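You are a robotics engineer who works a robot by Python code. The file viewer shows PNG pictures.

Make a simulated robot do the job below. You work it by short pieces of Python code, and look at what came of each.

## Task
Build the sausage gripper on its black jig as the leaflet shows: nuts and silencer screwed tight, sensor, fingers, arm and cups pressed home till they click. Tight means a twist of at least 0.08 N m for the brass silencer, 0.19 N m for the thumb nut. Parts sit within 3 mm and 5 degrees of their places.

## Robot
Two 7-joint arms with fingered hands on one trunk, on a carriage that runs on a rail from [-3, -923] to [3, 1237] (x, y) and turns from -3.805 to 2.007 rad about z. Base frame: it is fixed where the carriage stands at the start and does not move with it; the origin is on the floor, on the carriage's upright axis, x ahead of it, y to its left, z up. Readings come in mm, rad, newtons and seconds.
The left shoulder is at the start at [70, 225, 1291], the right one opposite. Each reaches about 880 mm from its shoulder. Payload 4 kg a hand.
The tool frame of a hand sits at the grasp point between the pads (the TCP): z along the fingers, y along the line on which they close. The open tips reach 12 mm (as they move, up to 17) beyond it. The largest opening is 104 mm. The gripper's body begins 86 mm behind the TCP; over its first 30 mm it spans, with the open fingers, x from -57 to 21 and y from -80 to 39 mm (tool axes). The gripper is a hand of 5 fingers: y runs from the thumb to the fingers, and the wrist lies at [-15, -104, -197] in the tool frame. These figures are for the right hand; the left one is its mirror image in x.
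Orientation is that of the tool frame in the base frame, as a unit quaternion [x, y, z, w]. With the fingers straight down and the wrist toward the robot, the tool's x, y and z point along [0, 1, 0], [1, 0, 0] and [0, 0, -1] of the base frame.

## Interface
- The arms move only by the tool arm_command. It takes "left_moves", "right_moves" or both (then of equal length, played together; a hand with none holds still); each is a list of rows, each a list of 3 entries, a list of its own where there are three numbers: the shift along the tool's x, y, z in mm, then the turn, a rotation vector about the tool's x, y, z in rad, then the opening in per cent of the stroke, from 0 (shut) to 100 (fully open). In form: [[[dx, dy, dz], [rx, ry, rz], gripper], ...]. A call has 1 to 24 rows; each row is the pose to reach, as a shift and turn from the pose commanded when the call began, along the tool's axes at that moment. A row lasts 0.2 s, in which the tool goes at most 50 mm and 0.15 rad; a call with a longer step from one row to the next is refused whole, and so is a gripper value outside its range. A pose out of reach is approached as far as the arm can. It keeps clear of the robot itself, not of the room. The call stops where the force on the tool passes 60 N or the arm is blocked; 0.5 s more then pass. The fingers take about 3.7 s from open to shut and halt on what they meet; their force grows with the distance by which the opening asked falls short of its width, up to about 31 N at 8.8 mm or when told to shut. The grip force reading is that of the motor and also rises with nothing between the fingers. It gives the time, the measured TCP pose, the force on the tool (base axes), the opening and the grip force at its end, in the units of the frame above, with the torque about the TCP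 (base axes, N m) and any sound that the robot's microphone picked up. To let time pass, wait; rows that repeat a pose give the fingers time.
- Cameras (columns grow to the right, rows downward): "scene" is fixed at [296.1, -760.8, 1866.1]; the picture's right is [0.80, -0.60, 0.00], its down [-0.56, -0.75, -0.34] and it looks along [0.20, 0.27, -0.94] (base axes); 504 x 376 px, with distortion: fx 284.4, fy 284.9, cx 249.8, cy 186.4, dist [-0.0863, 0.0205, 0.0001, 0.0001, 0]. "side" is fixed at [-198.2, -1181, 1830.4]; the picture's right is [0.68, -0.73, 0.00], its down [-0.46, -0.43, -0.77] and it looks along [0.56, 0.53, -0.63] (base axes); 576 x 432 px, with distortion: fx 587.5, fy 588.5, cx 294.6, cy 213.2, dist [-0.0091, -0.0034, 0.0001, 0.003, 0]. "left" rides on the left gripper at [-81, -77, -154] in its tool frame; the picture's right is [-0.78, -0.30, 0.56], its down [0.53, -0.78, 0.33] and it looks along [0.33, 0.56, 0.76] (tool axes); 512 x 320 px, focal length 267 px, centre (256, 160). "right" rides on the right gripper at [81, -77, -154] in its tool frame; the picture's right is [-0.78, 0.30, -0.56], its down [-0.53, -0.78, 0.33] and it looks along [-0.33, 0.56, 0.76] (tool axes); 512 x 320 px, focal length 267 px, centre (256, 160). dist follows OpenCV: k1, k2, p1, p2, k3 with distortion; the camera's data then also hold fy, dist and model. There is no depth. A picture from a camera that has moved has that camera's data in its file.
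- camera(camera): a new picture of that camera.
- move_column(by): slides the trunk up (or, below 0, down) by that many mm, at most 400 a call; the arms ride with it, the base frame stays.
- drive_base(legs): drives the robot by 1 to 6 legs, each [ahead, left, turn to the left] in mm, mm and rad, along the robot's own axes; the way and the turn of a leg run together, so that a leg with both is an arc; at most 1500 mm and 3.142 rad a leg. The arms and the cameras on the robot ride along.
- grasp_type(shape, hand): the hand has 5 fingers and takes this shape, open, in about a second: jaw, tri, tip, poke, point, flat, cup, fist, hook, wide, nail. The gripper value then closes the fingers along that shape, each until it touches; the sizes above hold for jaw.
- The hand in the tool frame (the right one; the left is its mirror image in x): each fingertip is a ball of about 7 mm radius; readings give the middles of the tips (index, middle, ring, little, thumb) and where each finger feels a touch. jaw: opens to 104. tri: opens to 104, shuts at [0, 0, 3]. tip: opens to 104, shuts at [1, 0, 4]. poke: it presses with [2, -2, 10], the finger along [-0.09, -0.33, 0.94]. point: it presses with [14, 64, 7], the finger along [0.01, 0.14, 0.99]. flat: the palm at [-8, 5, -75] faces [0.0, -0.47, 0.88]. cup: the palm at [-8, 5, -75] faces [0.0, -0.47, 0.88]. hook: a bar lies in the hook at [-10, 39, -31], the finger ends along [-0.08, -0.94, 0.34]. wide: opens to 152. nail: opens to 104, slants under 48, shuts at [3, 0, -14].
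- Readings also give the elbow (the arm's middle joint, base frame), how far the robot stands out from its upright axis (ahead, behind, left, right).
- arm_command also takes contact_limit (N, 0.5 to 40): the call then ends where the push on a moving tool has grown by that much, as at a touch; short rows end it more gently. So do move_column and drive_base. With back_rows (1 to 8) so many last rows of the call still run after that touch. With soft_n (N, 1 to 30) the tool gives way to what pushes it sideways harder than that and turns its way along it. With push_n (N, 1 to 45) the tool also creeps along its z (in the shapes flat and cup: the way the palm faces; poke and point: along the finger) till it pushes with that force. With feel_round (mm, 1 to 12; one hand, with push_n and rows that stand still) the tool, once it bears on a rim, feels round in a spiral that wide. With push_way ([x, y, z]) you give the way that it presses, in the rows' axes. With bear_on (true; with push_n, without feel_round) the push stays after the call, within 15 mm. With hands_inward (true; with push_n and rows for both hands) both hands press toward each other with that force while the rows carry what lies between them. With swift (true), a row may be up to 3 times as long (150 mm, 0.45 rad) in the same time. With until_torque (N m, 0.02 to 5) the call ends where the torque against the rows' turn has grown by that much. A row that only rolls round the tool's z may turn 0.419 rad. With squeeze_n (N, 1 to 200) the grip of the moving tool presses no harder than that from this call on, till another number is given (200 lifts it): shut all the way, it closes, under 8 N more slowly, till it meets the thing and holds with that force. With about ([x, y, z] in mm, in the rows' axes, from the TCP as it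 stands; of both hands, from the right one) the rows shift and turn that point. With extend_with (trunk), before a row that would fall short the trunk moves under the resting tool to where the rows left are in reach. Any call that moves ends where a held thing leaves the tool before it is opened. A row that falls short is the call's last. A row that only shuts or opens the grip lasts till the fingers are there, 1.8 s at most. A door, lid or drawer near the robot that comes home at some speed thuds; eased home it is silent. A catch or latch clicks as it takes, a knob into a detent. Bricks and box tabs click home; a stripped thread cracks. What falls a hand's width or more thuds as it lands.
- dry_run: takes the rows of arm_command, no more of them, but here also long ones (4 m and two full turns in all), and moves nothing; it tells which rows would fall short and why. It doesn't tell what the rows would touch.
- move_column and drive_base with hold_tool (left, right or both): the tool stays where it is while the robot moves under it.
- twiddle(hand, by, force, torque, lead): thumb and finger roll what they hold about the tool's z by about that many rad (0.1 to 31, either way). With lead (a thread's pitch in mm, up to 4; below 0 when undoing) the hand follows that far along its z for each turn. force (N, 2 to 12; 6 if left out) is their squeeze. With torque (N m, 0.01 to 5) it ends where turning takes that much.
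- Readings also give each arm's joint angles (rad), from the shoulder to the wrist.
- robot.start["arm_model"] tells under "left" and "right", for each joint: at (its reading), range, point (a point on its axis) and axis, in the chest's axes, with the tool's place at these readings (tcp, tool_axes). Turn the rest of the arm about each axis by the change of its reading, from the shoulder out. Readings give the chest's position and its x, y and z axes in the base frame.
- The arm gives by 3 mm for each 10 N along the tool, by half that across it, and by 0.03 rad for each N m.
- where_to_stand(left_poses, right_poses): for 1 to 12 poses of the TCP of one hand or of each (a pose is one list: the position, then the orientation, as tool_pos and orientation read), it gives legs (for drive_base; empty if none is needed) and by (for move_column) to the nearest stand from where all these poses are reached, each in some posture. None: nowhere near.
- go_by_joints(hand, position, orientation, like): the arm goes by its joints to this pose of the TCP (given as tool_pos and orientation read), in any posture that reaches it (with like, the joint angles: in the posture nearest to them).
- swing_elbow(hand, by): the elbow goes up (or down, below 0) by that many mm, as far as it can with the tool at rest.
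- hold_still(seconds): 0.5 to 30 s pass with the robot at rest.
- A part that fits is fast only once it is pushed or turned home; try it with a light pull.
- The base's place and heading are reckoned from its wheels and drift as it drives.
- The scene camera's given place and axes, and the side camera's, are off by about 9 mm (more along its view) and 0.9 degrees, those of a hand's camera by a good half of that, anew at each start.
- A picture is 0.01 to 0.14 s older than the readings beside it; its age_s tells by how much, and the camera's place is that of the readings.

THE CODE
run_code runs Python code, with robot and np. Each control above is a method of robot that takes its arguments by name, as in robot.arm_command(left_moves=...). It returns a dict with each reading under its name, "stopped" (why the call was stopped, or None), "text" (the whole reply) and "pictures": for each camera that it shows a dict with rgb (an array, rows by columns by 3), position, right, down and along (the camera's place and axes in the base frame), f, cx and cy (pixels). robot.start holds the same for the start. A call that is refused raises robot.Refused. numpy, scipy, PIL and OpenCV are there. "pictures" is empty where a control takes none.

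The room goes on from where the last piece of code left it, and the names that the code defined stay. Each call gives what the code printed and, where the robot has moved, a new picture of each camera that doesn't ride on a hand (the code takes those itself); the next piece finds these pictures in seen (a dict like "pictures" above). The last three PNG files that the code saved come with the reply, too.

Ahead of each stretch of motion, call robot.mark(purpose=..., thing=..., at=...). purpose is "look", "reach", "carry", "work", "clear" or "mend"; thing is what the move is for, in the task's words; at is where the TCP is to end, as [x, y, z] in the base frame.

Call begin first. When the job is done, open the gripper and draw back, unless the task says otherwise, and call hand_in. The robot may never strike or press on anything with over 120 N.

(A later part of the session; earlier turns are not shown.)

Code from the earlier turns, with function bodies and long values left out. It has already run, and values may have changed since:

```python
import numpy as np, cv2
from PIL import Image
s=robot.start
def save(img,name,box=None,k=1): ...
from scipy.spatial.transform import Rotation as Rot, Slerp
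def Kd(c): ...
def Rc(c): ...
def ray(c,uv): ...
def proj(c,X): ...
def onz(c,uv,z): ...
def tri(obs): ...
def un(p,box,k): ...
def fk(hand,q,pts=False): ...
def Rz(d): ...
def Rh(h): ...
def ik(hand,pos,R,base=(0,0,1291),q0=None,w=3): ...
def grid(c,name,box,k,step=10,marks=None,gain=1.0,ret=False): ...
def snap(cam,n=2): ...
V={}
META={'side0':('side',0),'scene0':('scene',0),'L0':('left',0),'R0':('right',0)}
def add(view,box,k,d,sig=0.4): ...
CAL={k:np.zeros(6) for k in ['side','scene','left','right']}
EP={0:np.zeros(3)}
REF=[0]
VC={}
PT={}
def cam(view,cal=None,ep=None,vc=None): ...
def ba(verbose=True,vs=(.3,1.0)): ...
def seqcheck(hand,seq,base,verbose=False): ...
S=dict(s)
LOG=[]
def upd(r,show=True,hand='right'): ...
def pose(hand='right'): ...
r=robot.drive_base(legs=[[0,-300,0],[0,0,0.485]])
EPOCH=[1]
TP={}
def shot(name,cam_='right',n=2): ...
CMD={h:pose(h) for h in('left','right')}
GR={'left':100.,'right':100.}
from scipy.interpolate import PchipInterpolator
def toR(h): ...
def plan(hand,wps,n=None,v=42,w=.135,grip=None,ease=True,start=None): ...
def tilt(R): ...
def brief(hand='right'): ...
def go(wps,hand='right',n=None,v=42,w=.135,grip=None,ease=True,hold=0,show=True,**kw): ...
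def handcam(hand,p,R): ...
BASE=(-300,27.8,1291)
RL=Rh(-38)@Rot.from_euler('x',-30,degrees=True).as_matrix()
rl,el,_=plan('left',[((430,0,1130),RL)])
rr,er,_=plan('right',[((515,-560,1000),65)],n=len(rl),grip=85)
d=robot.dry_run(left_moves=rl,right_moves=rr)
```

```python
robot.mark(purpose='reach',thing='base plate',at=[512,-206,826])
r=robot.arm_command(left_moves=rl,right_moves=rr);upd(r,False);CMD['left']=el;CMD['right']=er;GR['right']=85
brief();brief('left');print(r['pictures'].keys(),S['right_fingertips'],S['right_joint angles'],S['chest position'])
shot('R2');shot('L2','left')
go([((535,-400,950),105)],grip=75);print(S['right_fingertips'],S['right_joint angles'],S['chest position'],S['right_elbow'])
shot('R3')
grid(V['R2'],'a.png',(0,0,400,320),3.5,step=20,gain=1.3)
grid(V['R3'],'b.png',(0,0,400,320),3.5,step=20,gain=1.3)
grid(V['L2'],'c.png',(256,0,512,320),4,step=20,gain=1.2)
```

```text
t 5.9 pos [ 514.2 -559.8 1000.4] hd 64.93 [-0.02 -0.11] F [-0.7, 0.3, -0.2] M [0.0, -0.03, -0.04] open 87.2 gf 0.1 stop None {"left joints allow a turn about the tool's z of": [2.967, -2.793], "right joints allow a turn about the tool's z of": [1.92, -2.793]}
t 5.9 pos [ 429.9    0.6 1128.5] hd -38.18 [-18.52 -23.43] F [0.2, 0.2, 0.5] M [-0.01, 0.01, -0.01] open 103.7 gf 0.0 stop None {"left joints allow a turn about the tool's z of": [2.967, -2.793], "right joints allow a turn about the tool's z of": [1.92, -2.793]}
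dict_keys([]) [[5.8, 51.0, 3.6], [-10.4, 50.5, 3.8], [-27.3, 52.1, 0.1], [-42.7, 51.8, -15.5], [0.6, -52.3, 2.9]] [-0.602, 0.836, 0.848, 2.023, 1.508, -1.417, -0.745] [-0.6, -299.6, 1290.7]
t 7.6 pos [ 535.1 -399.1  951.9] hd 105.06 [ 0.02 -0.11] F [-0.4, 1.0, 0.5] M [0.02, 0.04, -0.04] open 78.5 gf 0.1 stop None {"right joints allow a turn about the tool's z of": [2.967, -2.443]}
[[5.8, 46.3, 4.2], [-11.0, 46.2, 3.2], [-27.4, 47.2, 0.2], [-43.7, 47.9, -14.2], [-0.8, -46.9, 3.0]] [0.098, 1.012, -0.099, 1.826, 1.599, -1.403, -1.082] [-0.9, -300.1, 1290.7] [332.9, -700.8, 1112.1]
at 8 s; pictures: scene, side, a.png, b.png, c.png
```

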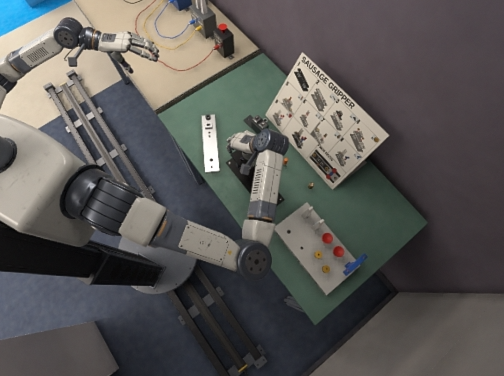

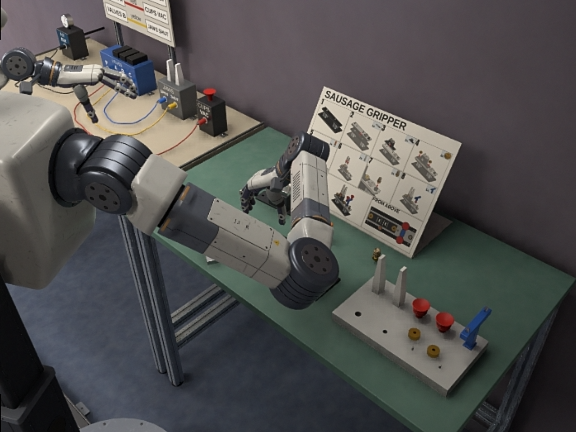

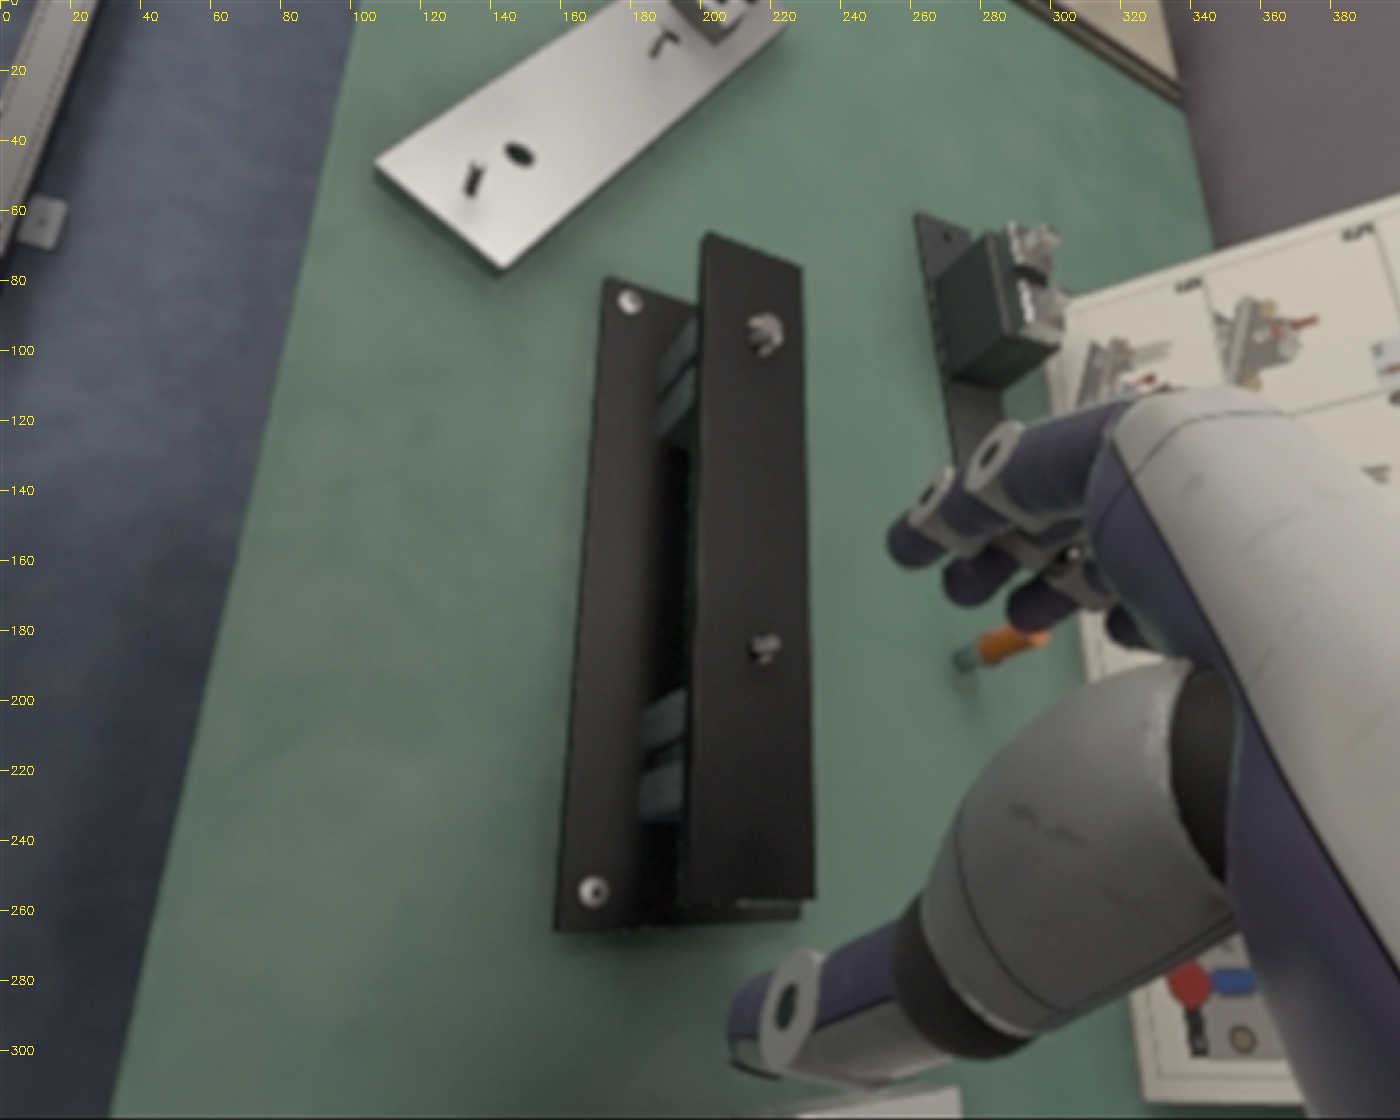

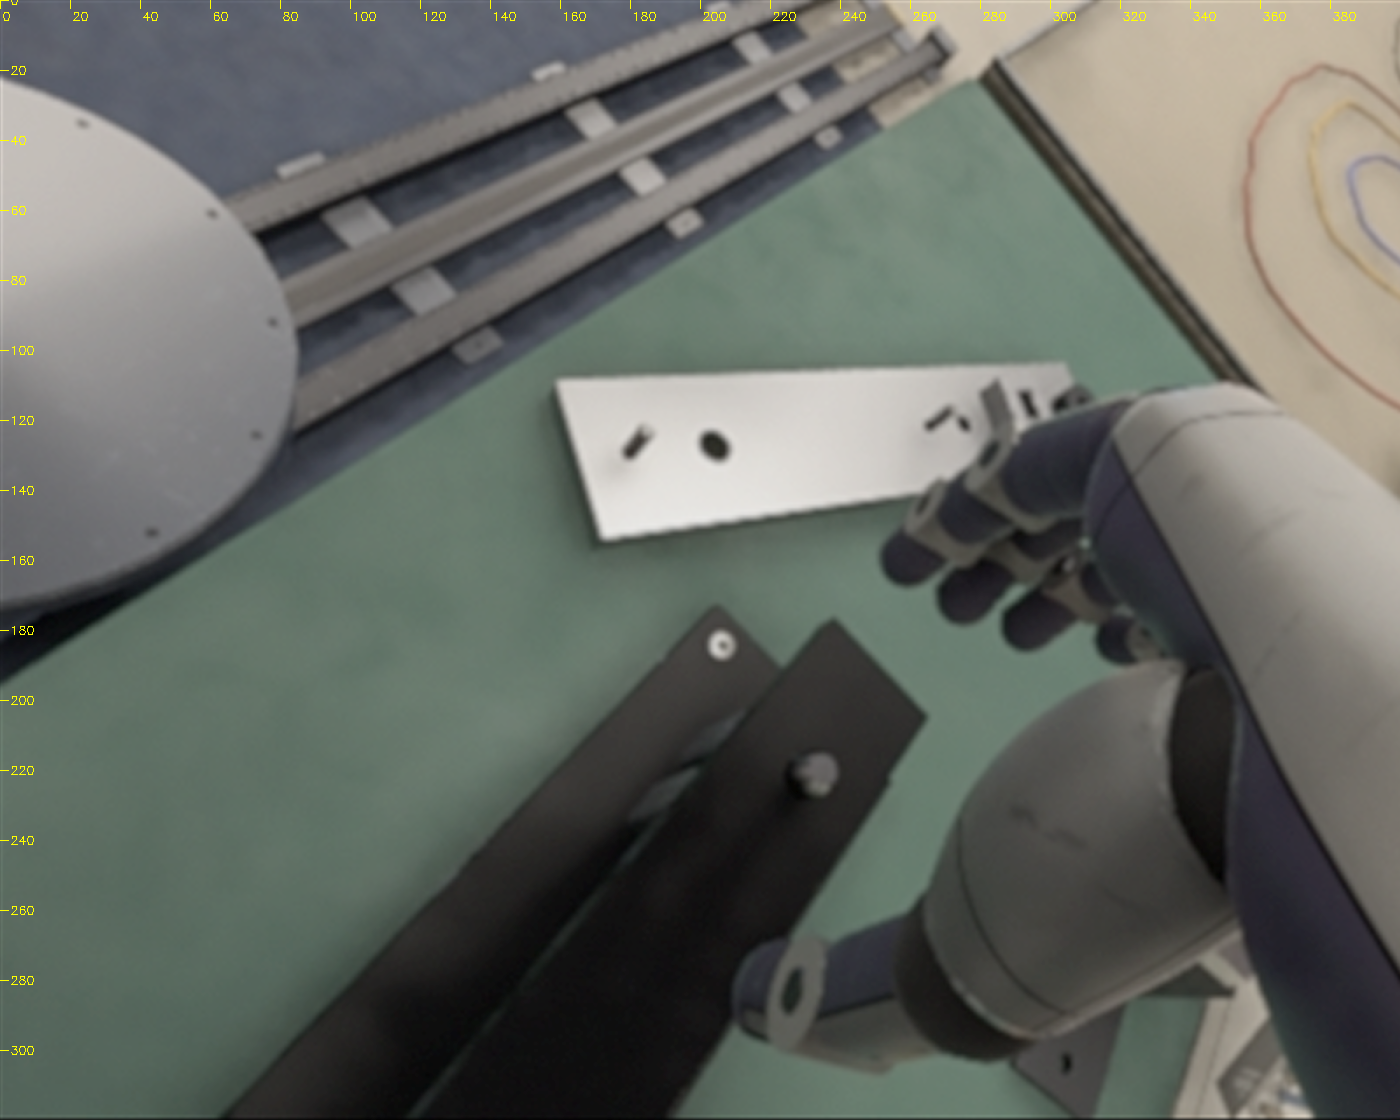

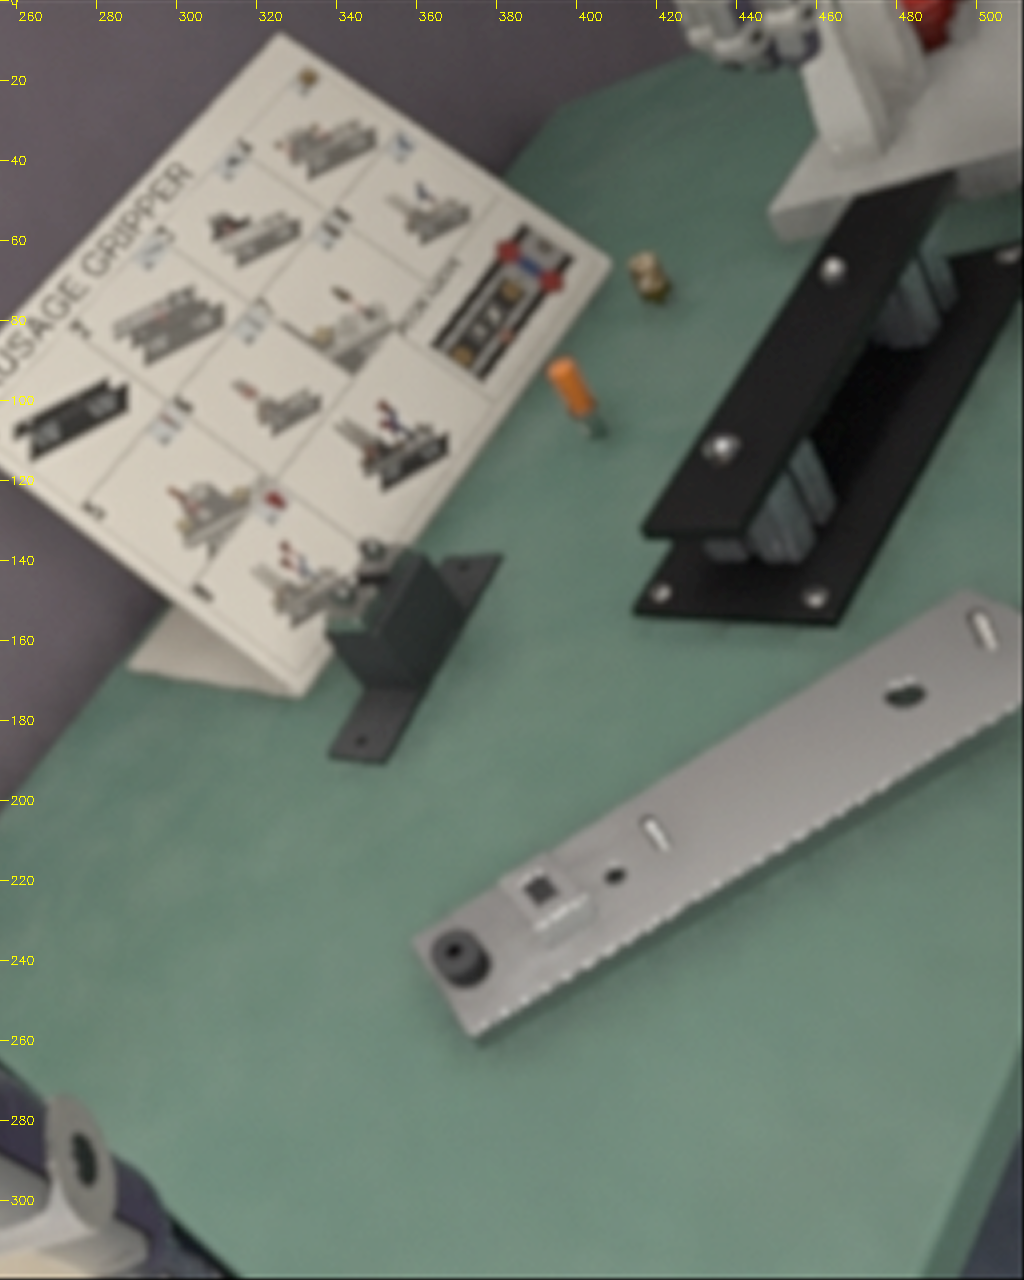

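```python
add('R1',(0,0),2.5,{'jb_nl':(93,36),'j_s_nl':(119,47,.6),'j_s_nr':(322,354,.6),'j_s_fr':(409,318,.6),'jb_nr':(318,376),'jb_fr':(430,326),'jt_fr':(422,300),'t_nl':(354,459),'t_fl':(540,360),'t_h1':(439,490),'t_h2':(499.5,581.5),'nut1':(584,619),'leaf_br':(638,336),'leaf_tr':(950,124),'m_h2':(393,47),'m_nr':(385,67),'m_fr':(420,61)},.5)
add('R2',(0,0),3.5,{'p_nl':(375,162),'p_nr':(503,270),'p_hb':(519,154),'jb_nl':(609,276),'j_s_nl':(631,301,.6),'j_s_nr':(595,891,.6),'jb_nr':(560,931,.7),'jt_nl':(709,232),'jt_fl':(803,267),'jt_fr':(816,898),'m_nl':(917,212),'m_h1':(947,237),'t_fl':(961,1087),'leaf_br':(1146,1101,.7)})
add('R3',(0,0),3.5,{'p_nl':(555,380),'p_nr':(602,541),'p_hb':(715,446),'p_hs':(963,423),'p_fl':(1065,363),'jb_nl':(717,604),'j_s_nl':(722,645,.6),'jt_nl':(834,617),'jt_fl':(928,717),'m_h2':(1066,1063,.7),'m_nr':(1016,1063,.7)})
add('L2',(256,0),4,{'leaf_tr':(279,31),'leaf_br':(613,262),'leaf_bl':(301,697),'p_fr':(411,939),'p_fl':(476,1037),'p_hs':(615,876),'p_hb':(904,692),'p_boss':(455,951),'m_h1':(361,742),'m_h2':(462,566),'m_fl':(328,755),'m_nl':(385,761),'m_nr':(502,553),'j_s_nl':(815,597,.6),'jb_nl':(837,620),'jt_fl':(641,526),'jt_nl':(741,527,.7),'t_fl':(767,206,.6)})
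ba()
def pp(pre): print('; '.join('%s %s'%(n,PT[n].round(1)) for n in PT if n.startswith(pre)))
pp(('p_','j'))
```

```text
L0 rms 0.20 []
R0 rms 0.31 []
scene0 rms 0.19 []
side0 rms 0.22 []
R1 rms 0.39 [('m_fr', array([ 0.3, -1.3]))]
R2 rms 0.27 []
R3 rms 0.19 []
L2 rms 0.42 [('p_fl', array([-1.3, -0. ]))]
{'side': array([-1.404, -1.709, 11.804, -0.477,  2.957,  8.86 ]), 'scene': array([ 0.823,  3.494, 12.369, -4.637,  4.906,  9.956]), 'left': array([ 0.251, -2.776,  3.319, -2.589,  6.739,  8.188]), 'right': array([ 2.488, -0.575,  0.976,  5.623,  4.425, -2.727])} {0: array([-0.08 , -0.837, -0.28 ]), 1: array([0., 0., 0.])}
p_fl [549.2 -92.  830.8]; p_fr [ 598.2 -121.4  830.8]; p_hs [ 530.1 -179.4  830.8]; p_boss [ 566.  -120.1  842.9]; p_nl [ 416.6 -316.5  830.8]; p_nr [ 465.3 -345.9  830.8]; p_hb [ 466.7 -287.6  831. ]; j_s_nl [ 516.8 -339.9  827.9]; j_s_nr [ 515.1 -576.7  828. ]; jb_nl [ 506.7 -329.1  825.1]; jt_fr [ 570.8 -583.5  878. ]; jt_nr [ 528.7 -582.4  878. ]; j_s_fr [ 582.6 -577.1  828. ]; jb_nr [ 505.4 -588.5  825.1]; jb_fr [ 594.5 -588.1  825.1]; jt_nl [ 529.6 -334.4  878. ]; jt_fl [ 572.3 -334.7  878. ]
at 8 s; pictures: none, as the robot has not moved
```

```python
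go([((520,-280,925),135),((511.4,-212.1,875),149.4)],grip=70);print(S['right_fingertips'],S['right_joint angles'],S['chest position'],S['right_elbow'])
shot('R4');shot('L4','left')
grid(V['R4'],'a.png',(0,130,350,320),4,step=20,gain=1.1)
grid(V['L4'],'b.png',(340,80,512,270),5,step=20,gain=1.2)
```

```text
t 9.6 pos [ 510.3 -211.   873.1] hd 149.59 [-0.31  0.08] F [0.7, 0.2, -0.9] M [-0.03, 0.02, -0.01] open 71.2 gf 0.1 stop None {"right joints allow a turn about the tool's z of": [3.142, -1.92]}
[[6.4, 43.0, 4.4], [-11.9, 43.8, 4.3], [-26.6, 44.1, 0.7], [-42.4, 46.1, -14.2], [0.6, -43.9, 2.5]] [0.658, 0.485, -0.684, 1.358, 1.389, -1.695, -1.585] [-0.7, -299.8, 1290.7] [410.9, -507.8, 1058.2]
at 10 s; pictures: scene, side, a.png, b.png
```

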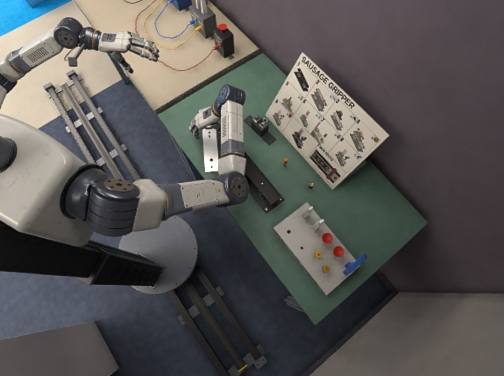

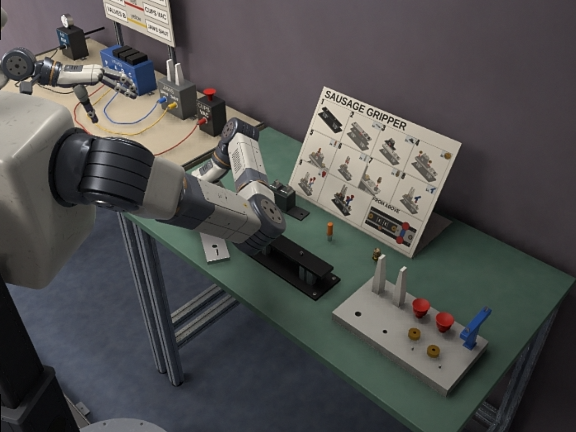

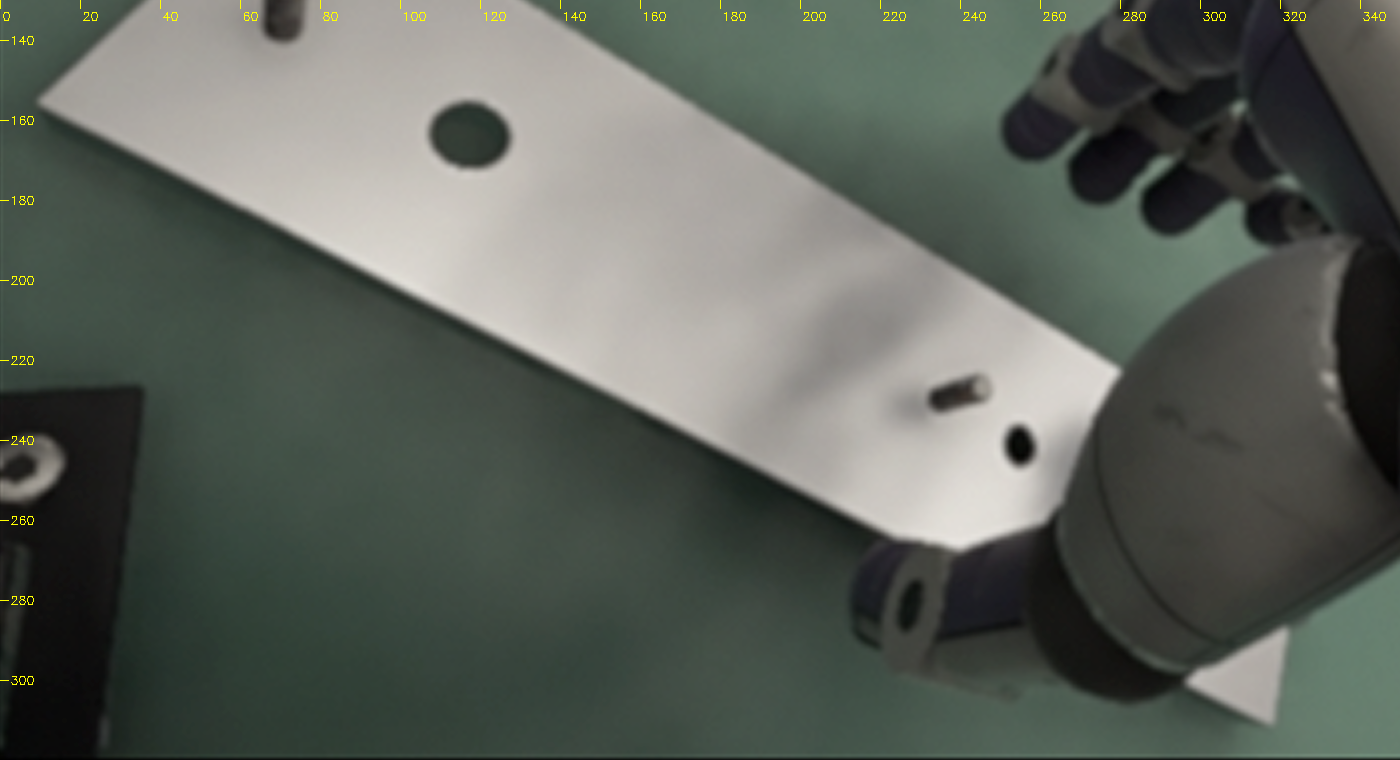

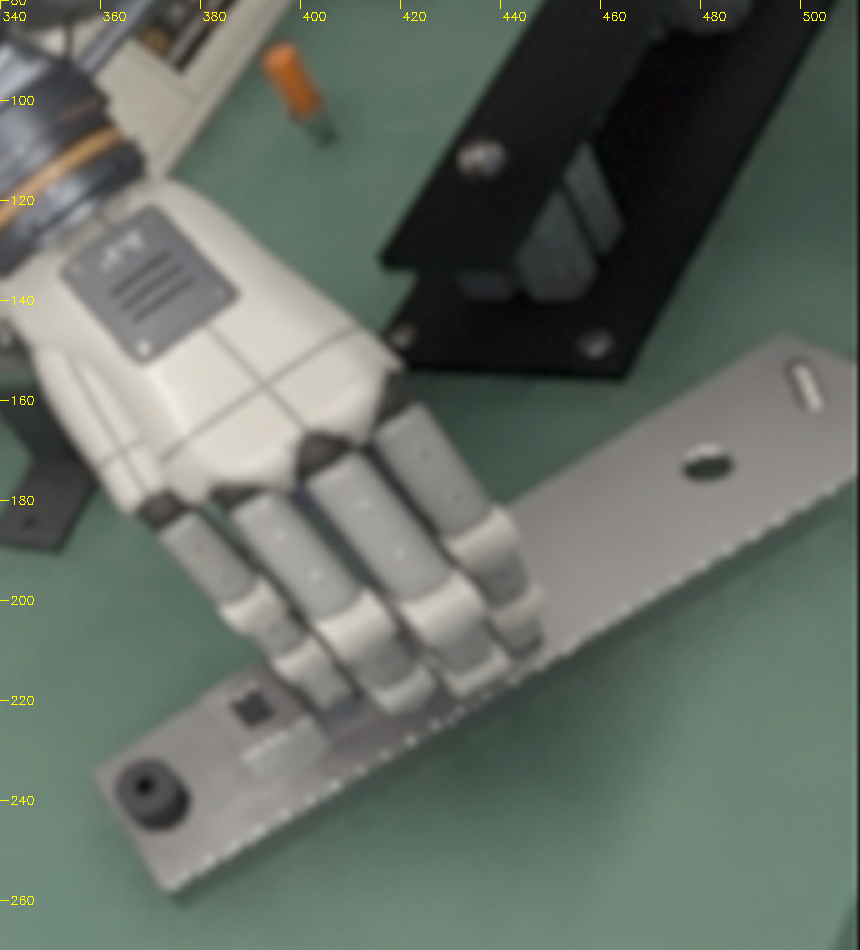

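```python
add('R4',(0,130),4,{'p_nr':(36,102),'p_hb':(470,134.5),'p_hs':(1019.5,445),'p_fr':(1274,726),'jb_nl':(142,388,.7),'j_s_nl':(20,468,.8)},.35)
vs_=[v for v in TP if v[0]=='R']
cin=np.array([TP[v][1].T@(V[v]['position']-TP[v][0]) for v in vs_]);print(cin)
CT_p=cin.mean(0);CT_R=Rot.from_matrix([TP[v][1].T@Rc(V[v]) for v in vs_]).mean().as_matrix();print(CT_R.T)
def toolcam(cal=None):
    x=(cal or CAL)['right'];c=dict(V['R0']);c['position']=CT_p+CT_R@x[:3];c['right'],c['down'],c['along']=(CT_R@cv2.Rodrigues(x[3:]/1000)[0]).T;return c
ba();pp(('p_','j'))
def circ(c,r,n=40,ax=(0,0,1)):
    ax=np.array(ax,float);ax/=np.linalg.norm(ax);a=np.cross(ax,[1,.01,0.02]);a/=np.linalg.norm(a);b=np.cross(ax,a)
    t=np.linspace(0,2*np.pi,n);return np.array(c)+r*(np.outer(np.cos(t),a)+np.outer(np.sin(t),b))
def ball(c,X,r=7): return proj(c,circ(X,r,ax=np.array(X)-c['position']))
tc=toolcam()
grid(V['R4'],'a.png',(195,130,345,310),5,marks=[ball(tc,x) for x in S['right_fingertips']],gain=1.5)
print({k:v.round(2) for k,v in VC.items()})
```

```text
[[  80.292  -76.755 -154.583]
 [  79.97   -75.903 -154.489]
 [  79.441  -76.651 -153.738]
 [  79.494  -77.815 -154.953]]
[[-0.776  0.295 -0.557]
 [-0.534 -0.777  0.332]
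 [-0.335  0.556  0.761]]
L0 rms 0.21 []
R0 rms 0.31 []
scene0 rms 0.19 []
side0 rms 0.22 []
R1 rms 0.40 [('m_fr', array([ 0.3, -1.3]))]
R2 rms 0.29 []
R3 rms 0.21 []
L2 rms 0.45 [('p_fl', array([-1.3, -0. ]))]
R4 rms 0.27 []
{'side': array([-1.431, -2.031, 11.91 , -0.796,  2.987,  9.031]), 'scene': array([ 0.706,  3.322, 12.523, -4.911,  4.993, 10.053]), 'left': array([ 0.351, -3.066,  3.364, -3.239,  6.928,  7.824]), 'right': array([ 2.487, -0.698,  1.081,  5.136,  4.126, -2.387])} {0: array([-0.141, -0.819, -0.198]), 1: array([0., 0., 0.])}
p_fl [549.1 -92.2 830.6]; p_fr [ 597.8 -121.3  830.7]; p_hs [ 530.1 -179.9  830.6]; p_boss [ 565.8 -120.2  842.8]; p_nl [ 416.6 -316.5  830.6]; p_nr [ 465.2 -345.2  830.5]; p_hb [ 466.6 -287.8  830.8]; j_s_nl [ 516.8 -340.7  828.6]; j_s_nr [ 514.8 -576.8  828.6]; jb_nl [ 506.6 -329.3  825.1]; jt_fr [ 570.7 -583.5  877.9]; jt_nr [ 528.6 -582.4  877.9]; j_s_fr [ 582.2 -577.4  828.6]; jb_nr [ 505.3 -588.6  825.1]; jb_fr [ 594.3 -588.2  825.1]; jt_nl [ 529.6 -334.5  877.9]; jt_fl [ 572.2 -334.8  878. ]
{'L0': array([ 0.04,  0.04,  0.01,  0.12, -0.24,  0.27]), 'R0': array([-0.04, -0.04,  0.15, -0.04, -0.45, -0.32]), 'R1': array([-0.02,  0.05,  0.  ,  0.13, -0.1 ,  0.38]), 'R2': array([ 0.1 ,  0.01, -0.11, -0.67, -0.26,  0.24]), 'R3': array([-0.05, -0.01, -0.04, -0.06,  0.26, -0.14]), 'L2': array([-0.03, -0.04, -0.01,  0.39,  0.31, -0.45]), 'R4': array([-0.  , -0.01,  0.01, -0.1 ,  0.11, -0.07])}
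at 10 s; pictures: a.png
```

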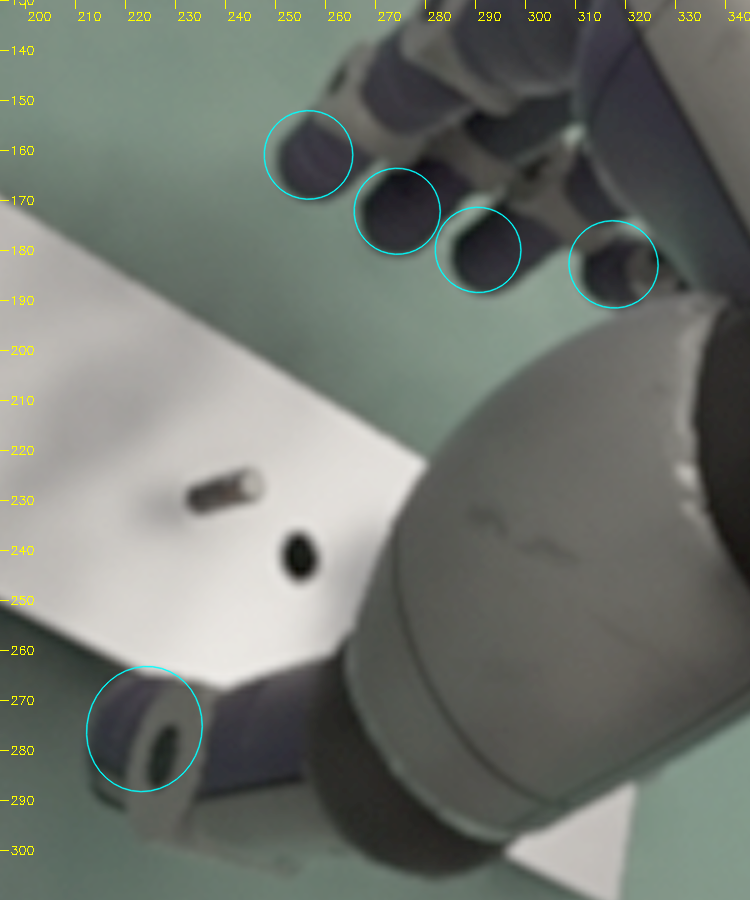

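```python
go([((511.6,-212.8,842),149.3)],v=20)
go([((511.6,-212.8,828),149.3)],v=2,ease=False,contact_limit=3)
print(S['text'])
shot('R5')
grid(V['R5'],'a.png',(0,60,350,320),4,step=20,gain=1.2)
```

```text
t 10.3 pos [ 510.7 -211.8  841.9] hd 149.49 [-0.21  0.14] F [0.4, -1.1, 0.9] M [-0.01, -0.01, 0.03] open 71.2 gf 0.0 stop None {"right joints allow a turn about the tool's z of": [2.967, -1.745]}
t 12.4 pos [ 511.6 -212.   832.8] hd 149.49 [-0.16  0.04] F [-0.8, 0.4, 0.1] M [0.04, 0.0, -0.03] open 71.2 gf 0.0 stop stopped in row 7 (right hand): the force on the tool changed by as much as was asked; the commanded pose now lies on the row's line, as far along as the tool got {'right_touch': [None, [-8.0, 43.7, 12.4], None, None, None], "right joints allow a turn about the tool's z of": [2.967, -1.745], 'stopped in row 7 (right hand)': "the force on the tool changed by as much as was asked; the commanded pose now lies on the row's line, as far along as the tool got"}
time: 12.4
left_tool_pos: [429.8, 0.6, 1128.4]
left_orientation: [0.869, 0.423, 0.112, 0.232]
left_force: [0.2, 0.1, -0.4]
left_moment: [-0.02, 0.0, -0.04]
left_opening: 103.7
left_grip_force: 0.0
left_shape: jaw
left_fingertips: [[-6.3, 58.0, 2.8], [11.8, 59.3, 3.4], [27.9, 60.2, -0.3], [43.4, 57.4, -19.4], [0.0, -58.8, 2.2]]
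left_joint angles: [0.881, 0.866, -0.84, 1.998, 1.553, -0.757, -0.323]
left_elbow: [5.8, 243.6, 1155.0]
right_tool_pos: [511.6, -212.0, 832.8]
right_orientation: [-0.496, 0.868, -0.001, -0.001]
right_force: [-0.8, 0.4, 0.1]
right_moment: [0.04, 0.0, -0.03]
right_opening: 71.2
right_grip_force: 0.0
right_shape: jaw
right_fingertips: [[6.4, 43.0, 4.4], [-11.9, 43.8, 4.3], [-26.6, 44.1, 0.7], [-42.4, 46.1, -14.2], [0.6, -43.9, 2.5]]
right_touch: [-, [-8.0, 43.7, 12.4], -, -, -]
right_joint angles: [0.628, 0.461, -0.703, 1.258, 1.356, -1.632, -1.677]
right_elbow: [401.6, -499.8, 1051.2]
right joints allow a turn about the tool's z of: [2.967, -1.745]
trunk travel left (down, up): [-786.0, 154.0]
robot x, y, heading: [-0.4, -299.6, 0.485]
stands out: [937.0, 508.0, 1610.0, 803.0]
chest position: [-0.9, -299.7, 1290.7]
chest axes: [[0.8839, 0.4677, 0.0002], [-0.4677, 0.8839, -0.0001], [-0.0002, 0.0, 1.0]]
stopped in row 7 (right hand): the force on the tool changed by as much as was asked; the commanded pose now lies on the row's line, as far along as the tool got
at 12 s; pictures: scene, side, a.png
```

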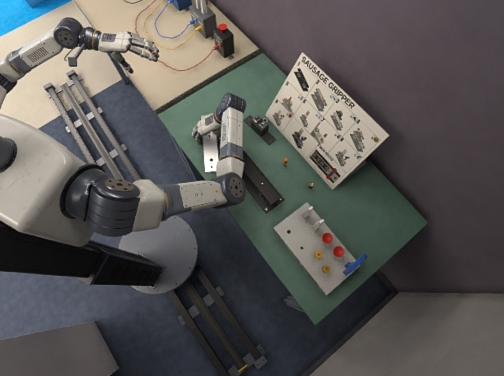

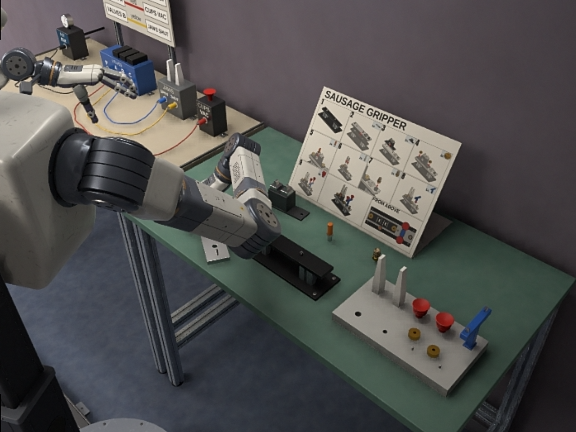

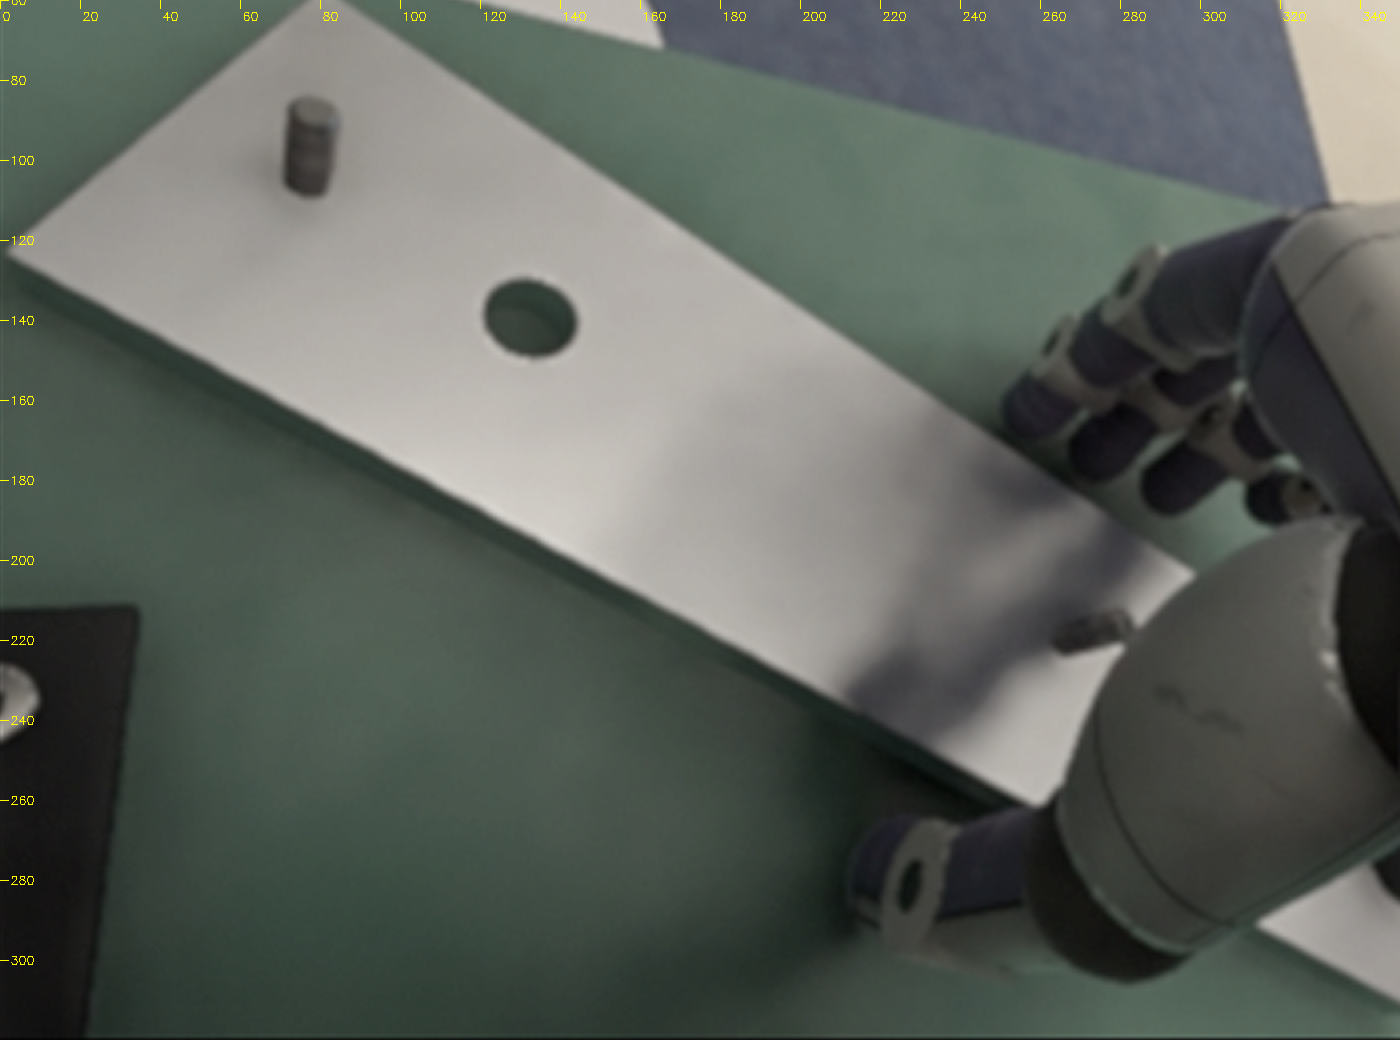

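```python
def brief(hand='right'):
    p,R=pose(hand)
    ex={k.replace(hand+'_',''):v for k,v in LOG[-1].items() if k not in s and not k.startswith(('left_' if hand=='right' else 'right_','stopped in')) and 'joints allow' not in k}
    print('t',S['time'],'pos',p,'hd',*tilt(R),'F',S[hand+'_force'],'M',S[hand+'_moment'],'open',S[hand+'_opening'],'gf',S[hand+'_grip_force'],'stop',(S['stopped'] or '').split('; the commanded pose now')[0],ex)
def grip(g,hand='right',n=1,**kw):
    r=robot.arm_command(**{hand+'_moves':[[[0,0,0],[0,0,0],g]]*n},**kw);upd(r,False);GR[hand]=g;brief(hand);print('tips',S[hand+'_fingertips']);return r
add('R5',(0,60),4,{'p_nr':(5,251),'p_hb':(530.5,318),'jb_nl':(137,607,.7)},.35)
grip(0,n=2)
shot('R6')
grid(V['R6'],'a.png',(0,50,380,320),3,step=20,gain=1.2)
```

```text
t 14.1 pos [ 512.1 -212.5  832.7] hd 149.65 [-0.2  -0.11] F [-0.4, -0.5, 0.3] M [-0.01, -0.02, 0.15] open 45.2 gf 31.3 stop  {'mean force': [-0.31, 0.1, 0.87], 'touch': [[7.0, 30.1, 4.2], [-10.9, 29.9, 4.7], [-26.9, 29.6, -0.1], None, [-0.4, -25.7, 3.5]]}
tips [[4.8, 34.0, 4.0], [-12.6, 33.2, 4.2], [-28.0, 32.9, -0.1], [-41.7, 30.6, -11.8], [0.1, -30.3, 2.3]]
at 14 s; pictures: scene, side, a.png
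```

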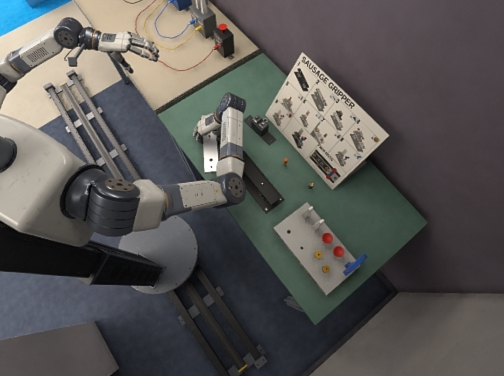

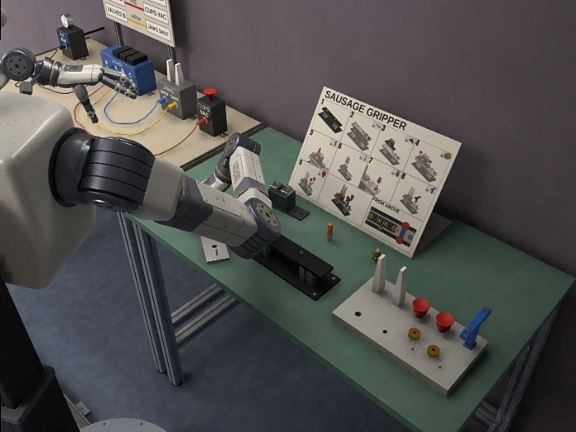

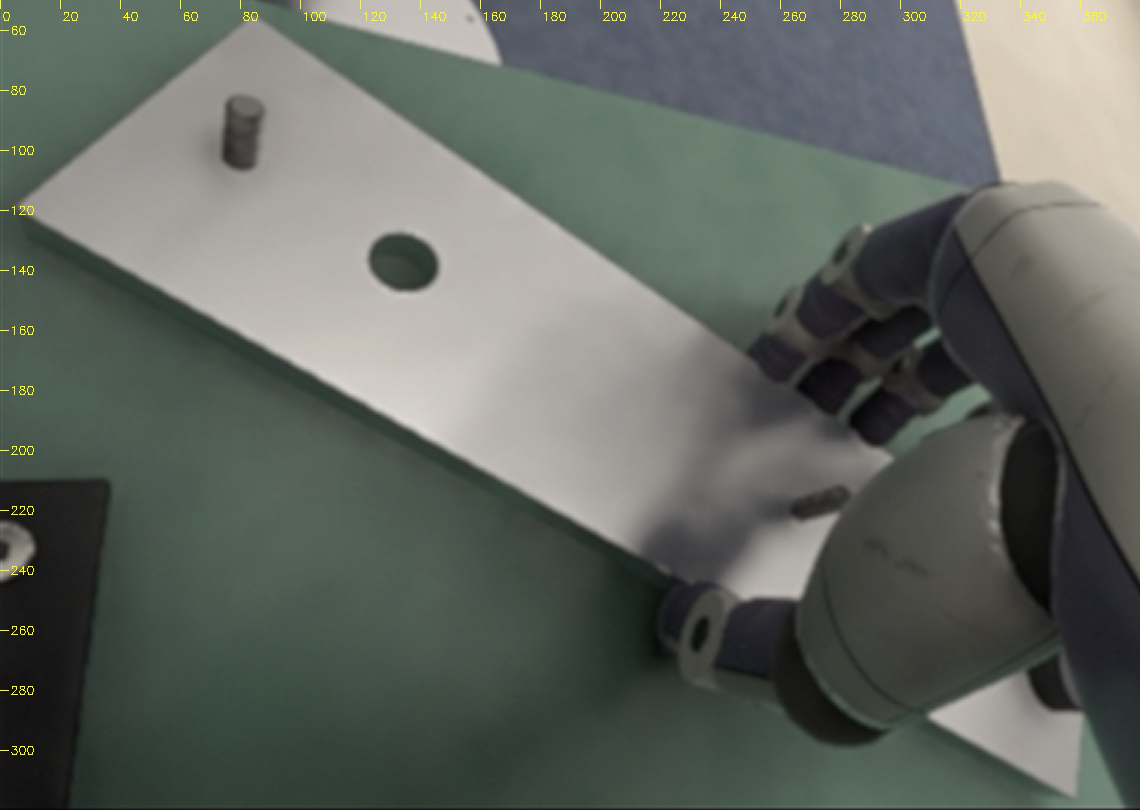

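```python
robot.mark(purpose='carry',thing='base plate',at=[549,-465,890])
go([((511.6,-212,860),149.3)],v=8)
shot('R7');print(S['right_fingertips'])
grid(V['R7'],'a.png',(0,50,380,320),3.6,step=20,gain=1.2)
```

```text
t 15.4 pos [ 512.6 -212.2  858.1] hd 149.49 [-0.2  -0.11] F [-0.6, -1.0, -5.4] M [0.0, -0.03, 0.0] open 44.2 gf 30.9 stop  {'touch': [[5.6, 29.8, 3.9], [-11.7, 29.2, 4.2], [-27.8, 28.6, -0.7], None, [0.9, -26.1, 3.0]]}
[[4.8, 34.0, 4.0], [-12.6, 33.2, 4.2], [-28.0, 32.9, -0.1], [-41.7, 30.6, -11.8], [1.4, -30.3, 2.9]]
at 15 s; pictures: scene, side, a.png
```

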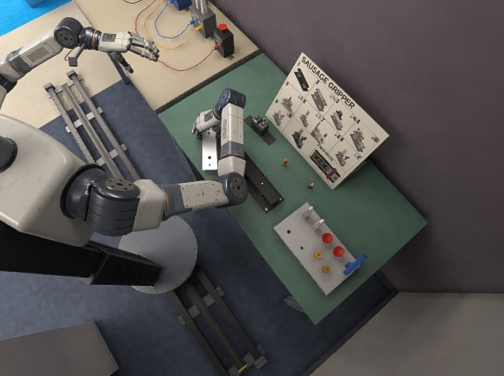

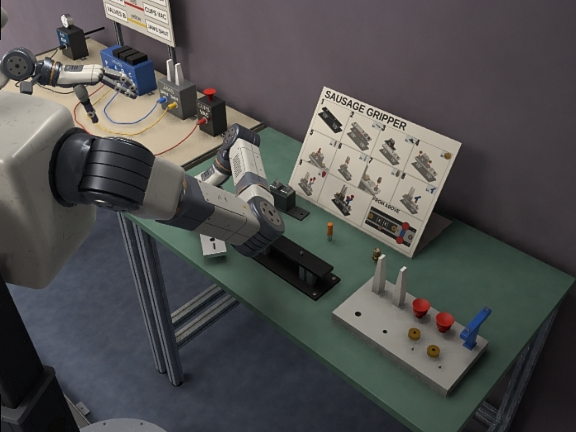

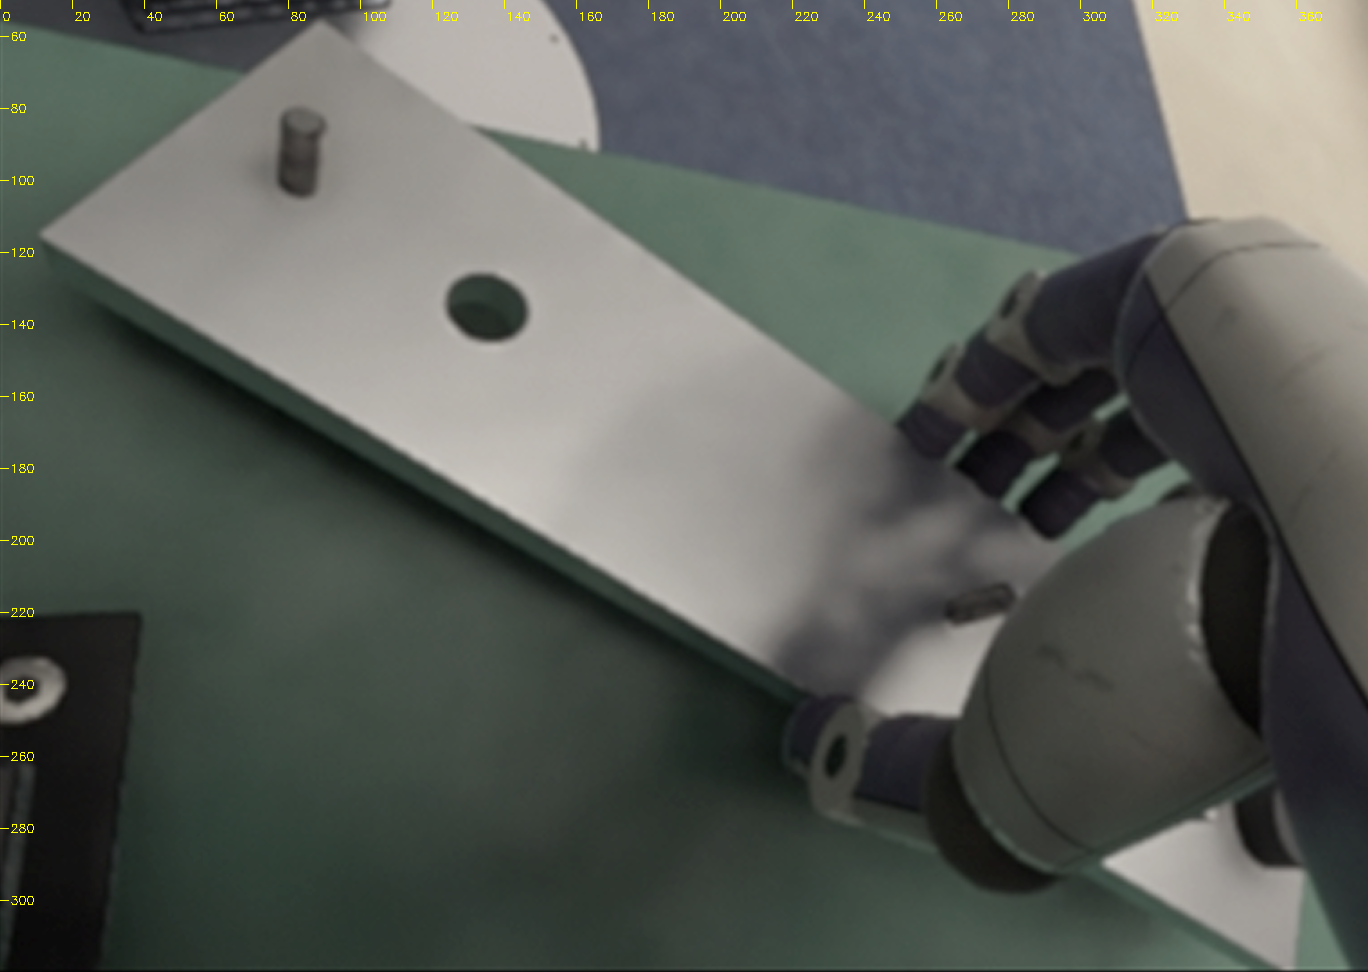

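```python
add('R5',(0,60),4,{'p_st1':(313,111,.6),'p_st2':(1122,624,1)});add('R4',(0,130),4,{'p_st2':(980,388,.5)})
add('R3',(0,0),3.5,{'p_st1':(648,431,.7),'p_st2':(951,408,.8),'j_p1':(820,770,.7)});add('R2',(0,0),3.5,{'p_st1':(479,164,.8),'j_p1':(769,328,.8),'j_p2':(771,643,.8)})
add('L2',(256,0),4,{'p_st1':(977,613,.8),'p_st2':(648,819,.8),'j_p1':(720,442,1),'j_p2':(830,262,1)});add('R1',(0,0),2.5,{'j_p2':(329,195,1)})
add('scene0',(195,105),10,{'j_p1':(464,527,.5),'j_p2':(668,780,.5)})
ba(vs=(.5,1.2));pp(('p_','j'))
c0=np.mean([PT[n] for n in['p_fl','p_fr','p_nl','p_nr']],0);e1=PT['p_fl']+PT['p_fr']-PT['p_nl']-PT['p_nr'];e1[2]=0;e1/=np.linalg.norm(e1);Rp=np.array([e1,np.cross([0,0,1],e1),[0,0,1]]).T
for n in PT:
    if n.startswith('p_'): print(n,(Rp.T@(PT[n]-c0)).round(1),end='; ')
print()
mk=lambda v:[proj(cam(v),circ(PT['j_p1'],6)),proj(cam(v),circ([*PT['j_p1'][:2],878],6.5)),proj(cam(v),circ(PT['j_p2'],3)),proj(cam(v),circ([*PT['j_p2'][:2],878],4))]
def zoom(v,X,r=16,k=10,marks=None,gain=1.6):
    c=cam(v);u=proj(c,X)[0].round()
    return grid(c,'',(u[0]-r,u[1]-r,u[0]+r,u[1]+r),k,step=10,marks=marks,gain=gain,ret=True)
def tile(ims,name,nc=4):
    ims=list(ims);ims+= [ims[0]*0]*(-len(ims)%nc)
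    Image.fromarray(np.vstack([np.hstack(ims[i:i+nc]) for i in range(0,len(ims),nc)])).save(name)
L=[('R3','j_p1'),('R2','j_p1'),('R2','j_p2'),('R1','j_p2')]
tile([zoom(v,PT[n]) for v,n in L]+[zoom(v,PT[n],marks=mk(v)) for v,n in L],'a.png')
```

```text
L0 rms 0.21 []
R0 rms 0.30 []
scene0 rms 0.20 []
side0 rms 0.22 []
R1 rms 0.39 [('m_h2', array([0.5, 1. ])), ('m_fr', array([ 0.3, -1.3]))]
R2 rms 0.29 []
R3 rms 0.23 []
L2 rms 0.43 [('p_fl', array([-1.3, -0. ]))]
R4 rms 0.23 []
R5 rms 0.14 []
{'side': array([-1.176, -1.958, 11.57 , -0.904,  2.947,  9.012]), 'scene': array([ 1.062,  4.046, 12.47 , -4.536,  4.839,  9.942]), 'left': array([ 0.511, -3.17 ,  3.196, -3.296,  6.662,  7.98 ]), 'right': array([ 2.615, -0.365,  1.046,  5.206,  3.794, -2.338])} {0: array([-0.174, -1.02 , -0.09 ]), 1: array([0., 0., 0.])}
p_fl [549.1 -92.3 830.4]; p_fr [ 597.8 -121.4  830.4]; p_hs [ 530.1 -180.   830.4]; p_boss [ 565.8 -120.4  842.5]; p_nl [ 416.6 -316.6  830.4]; p_nr [ 465.1 -345.2  830.3]; p_hb [ 466.6 -288.   830.5]; j_s_nl [ 516.8 -340.9  828.3]; j_s_nr [ 514.9 -577.   828.3]; jb_nl [ 506.6 -329.5  824.9]; jt_fr [ 570.7 -583.8  877.8]; jt_nr [ 528.6 -582.8  877.8]; j_s_fr [ 582.2 -577.7  828.3]; jb_nr [ 505.3 -588.8  824.9]; jb_fr [ 594.4 -588.5  824.9]; jt_nl [ 529.6 -334.7  877.8]; jt_fl [ 572.2 -335.1  877.8]; j_p1 [ 551.  -378.6  887.6]; j_p2 [ 550.2 -504.1  888.9]; p_st1 [ 449.7 -316.6  848.3]; p_st2 [ 519.1 -199.3  847.5]
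p_fl [130.3  28.4   0. ]; p_fr [130.1 -28.4   0.1]; p_hs [45.1 -0.  -0. ]; p_boss [114.6  -0.3  12.2]; p_nl [-130.3   28.2    0. ]; p_nr [-130.1  -28.2   -0.1]; p_hb [-80.2  -0.3   0.2]; p_st1 [-113.4   -0.4   18. ]; p_st2 [22.9 -0.3 17.1];
at 15 s; pictures: a.png
```

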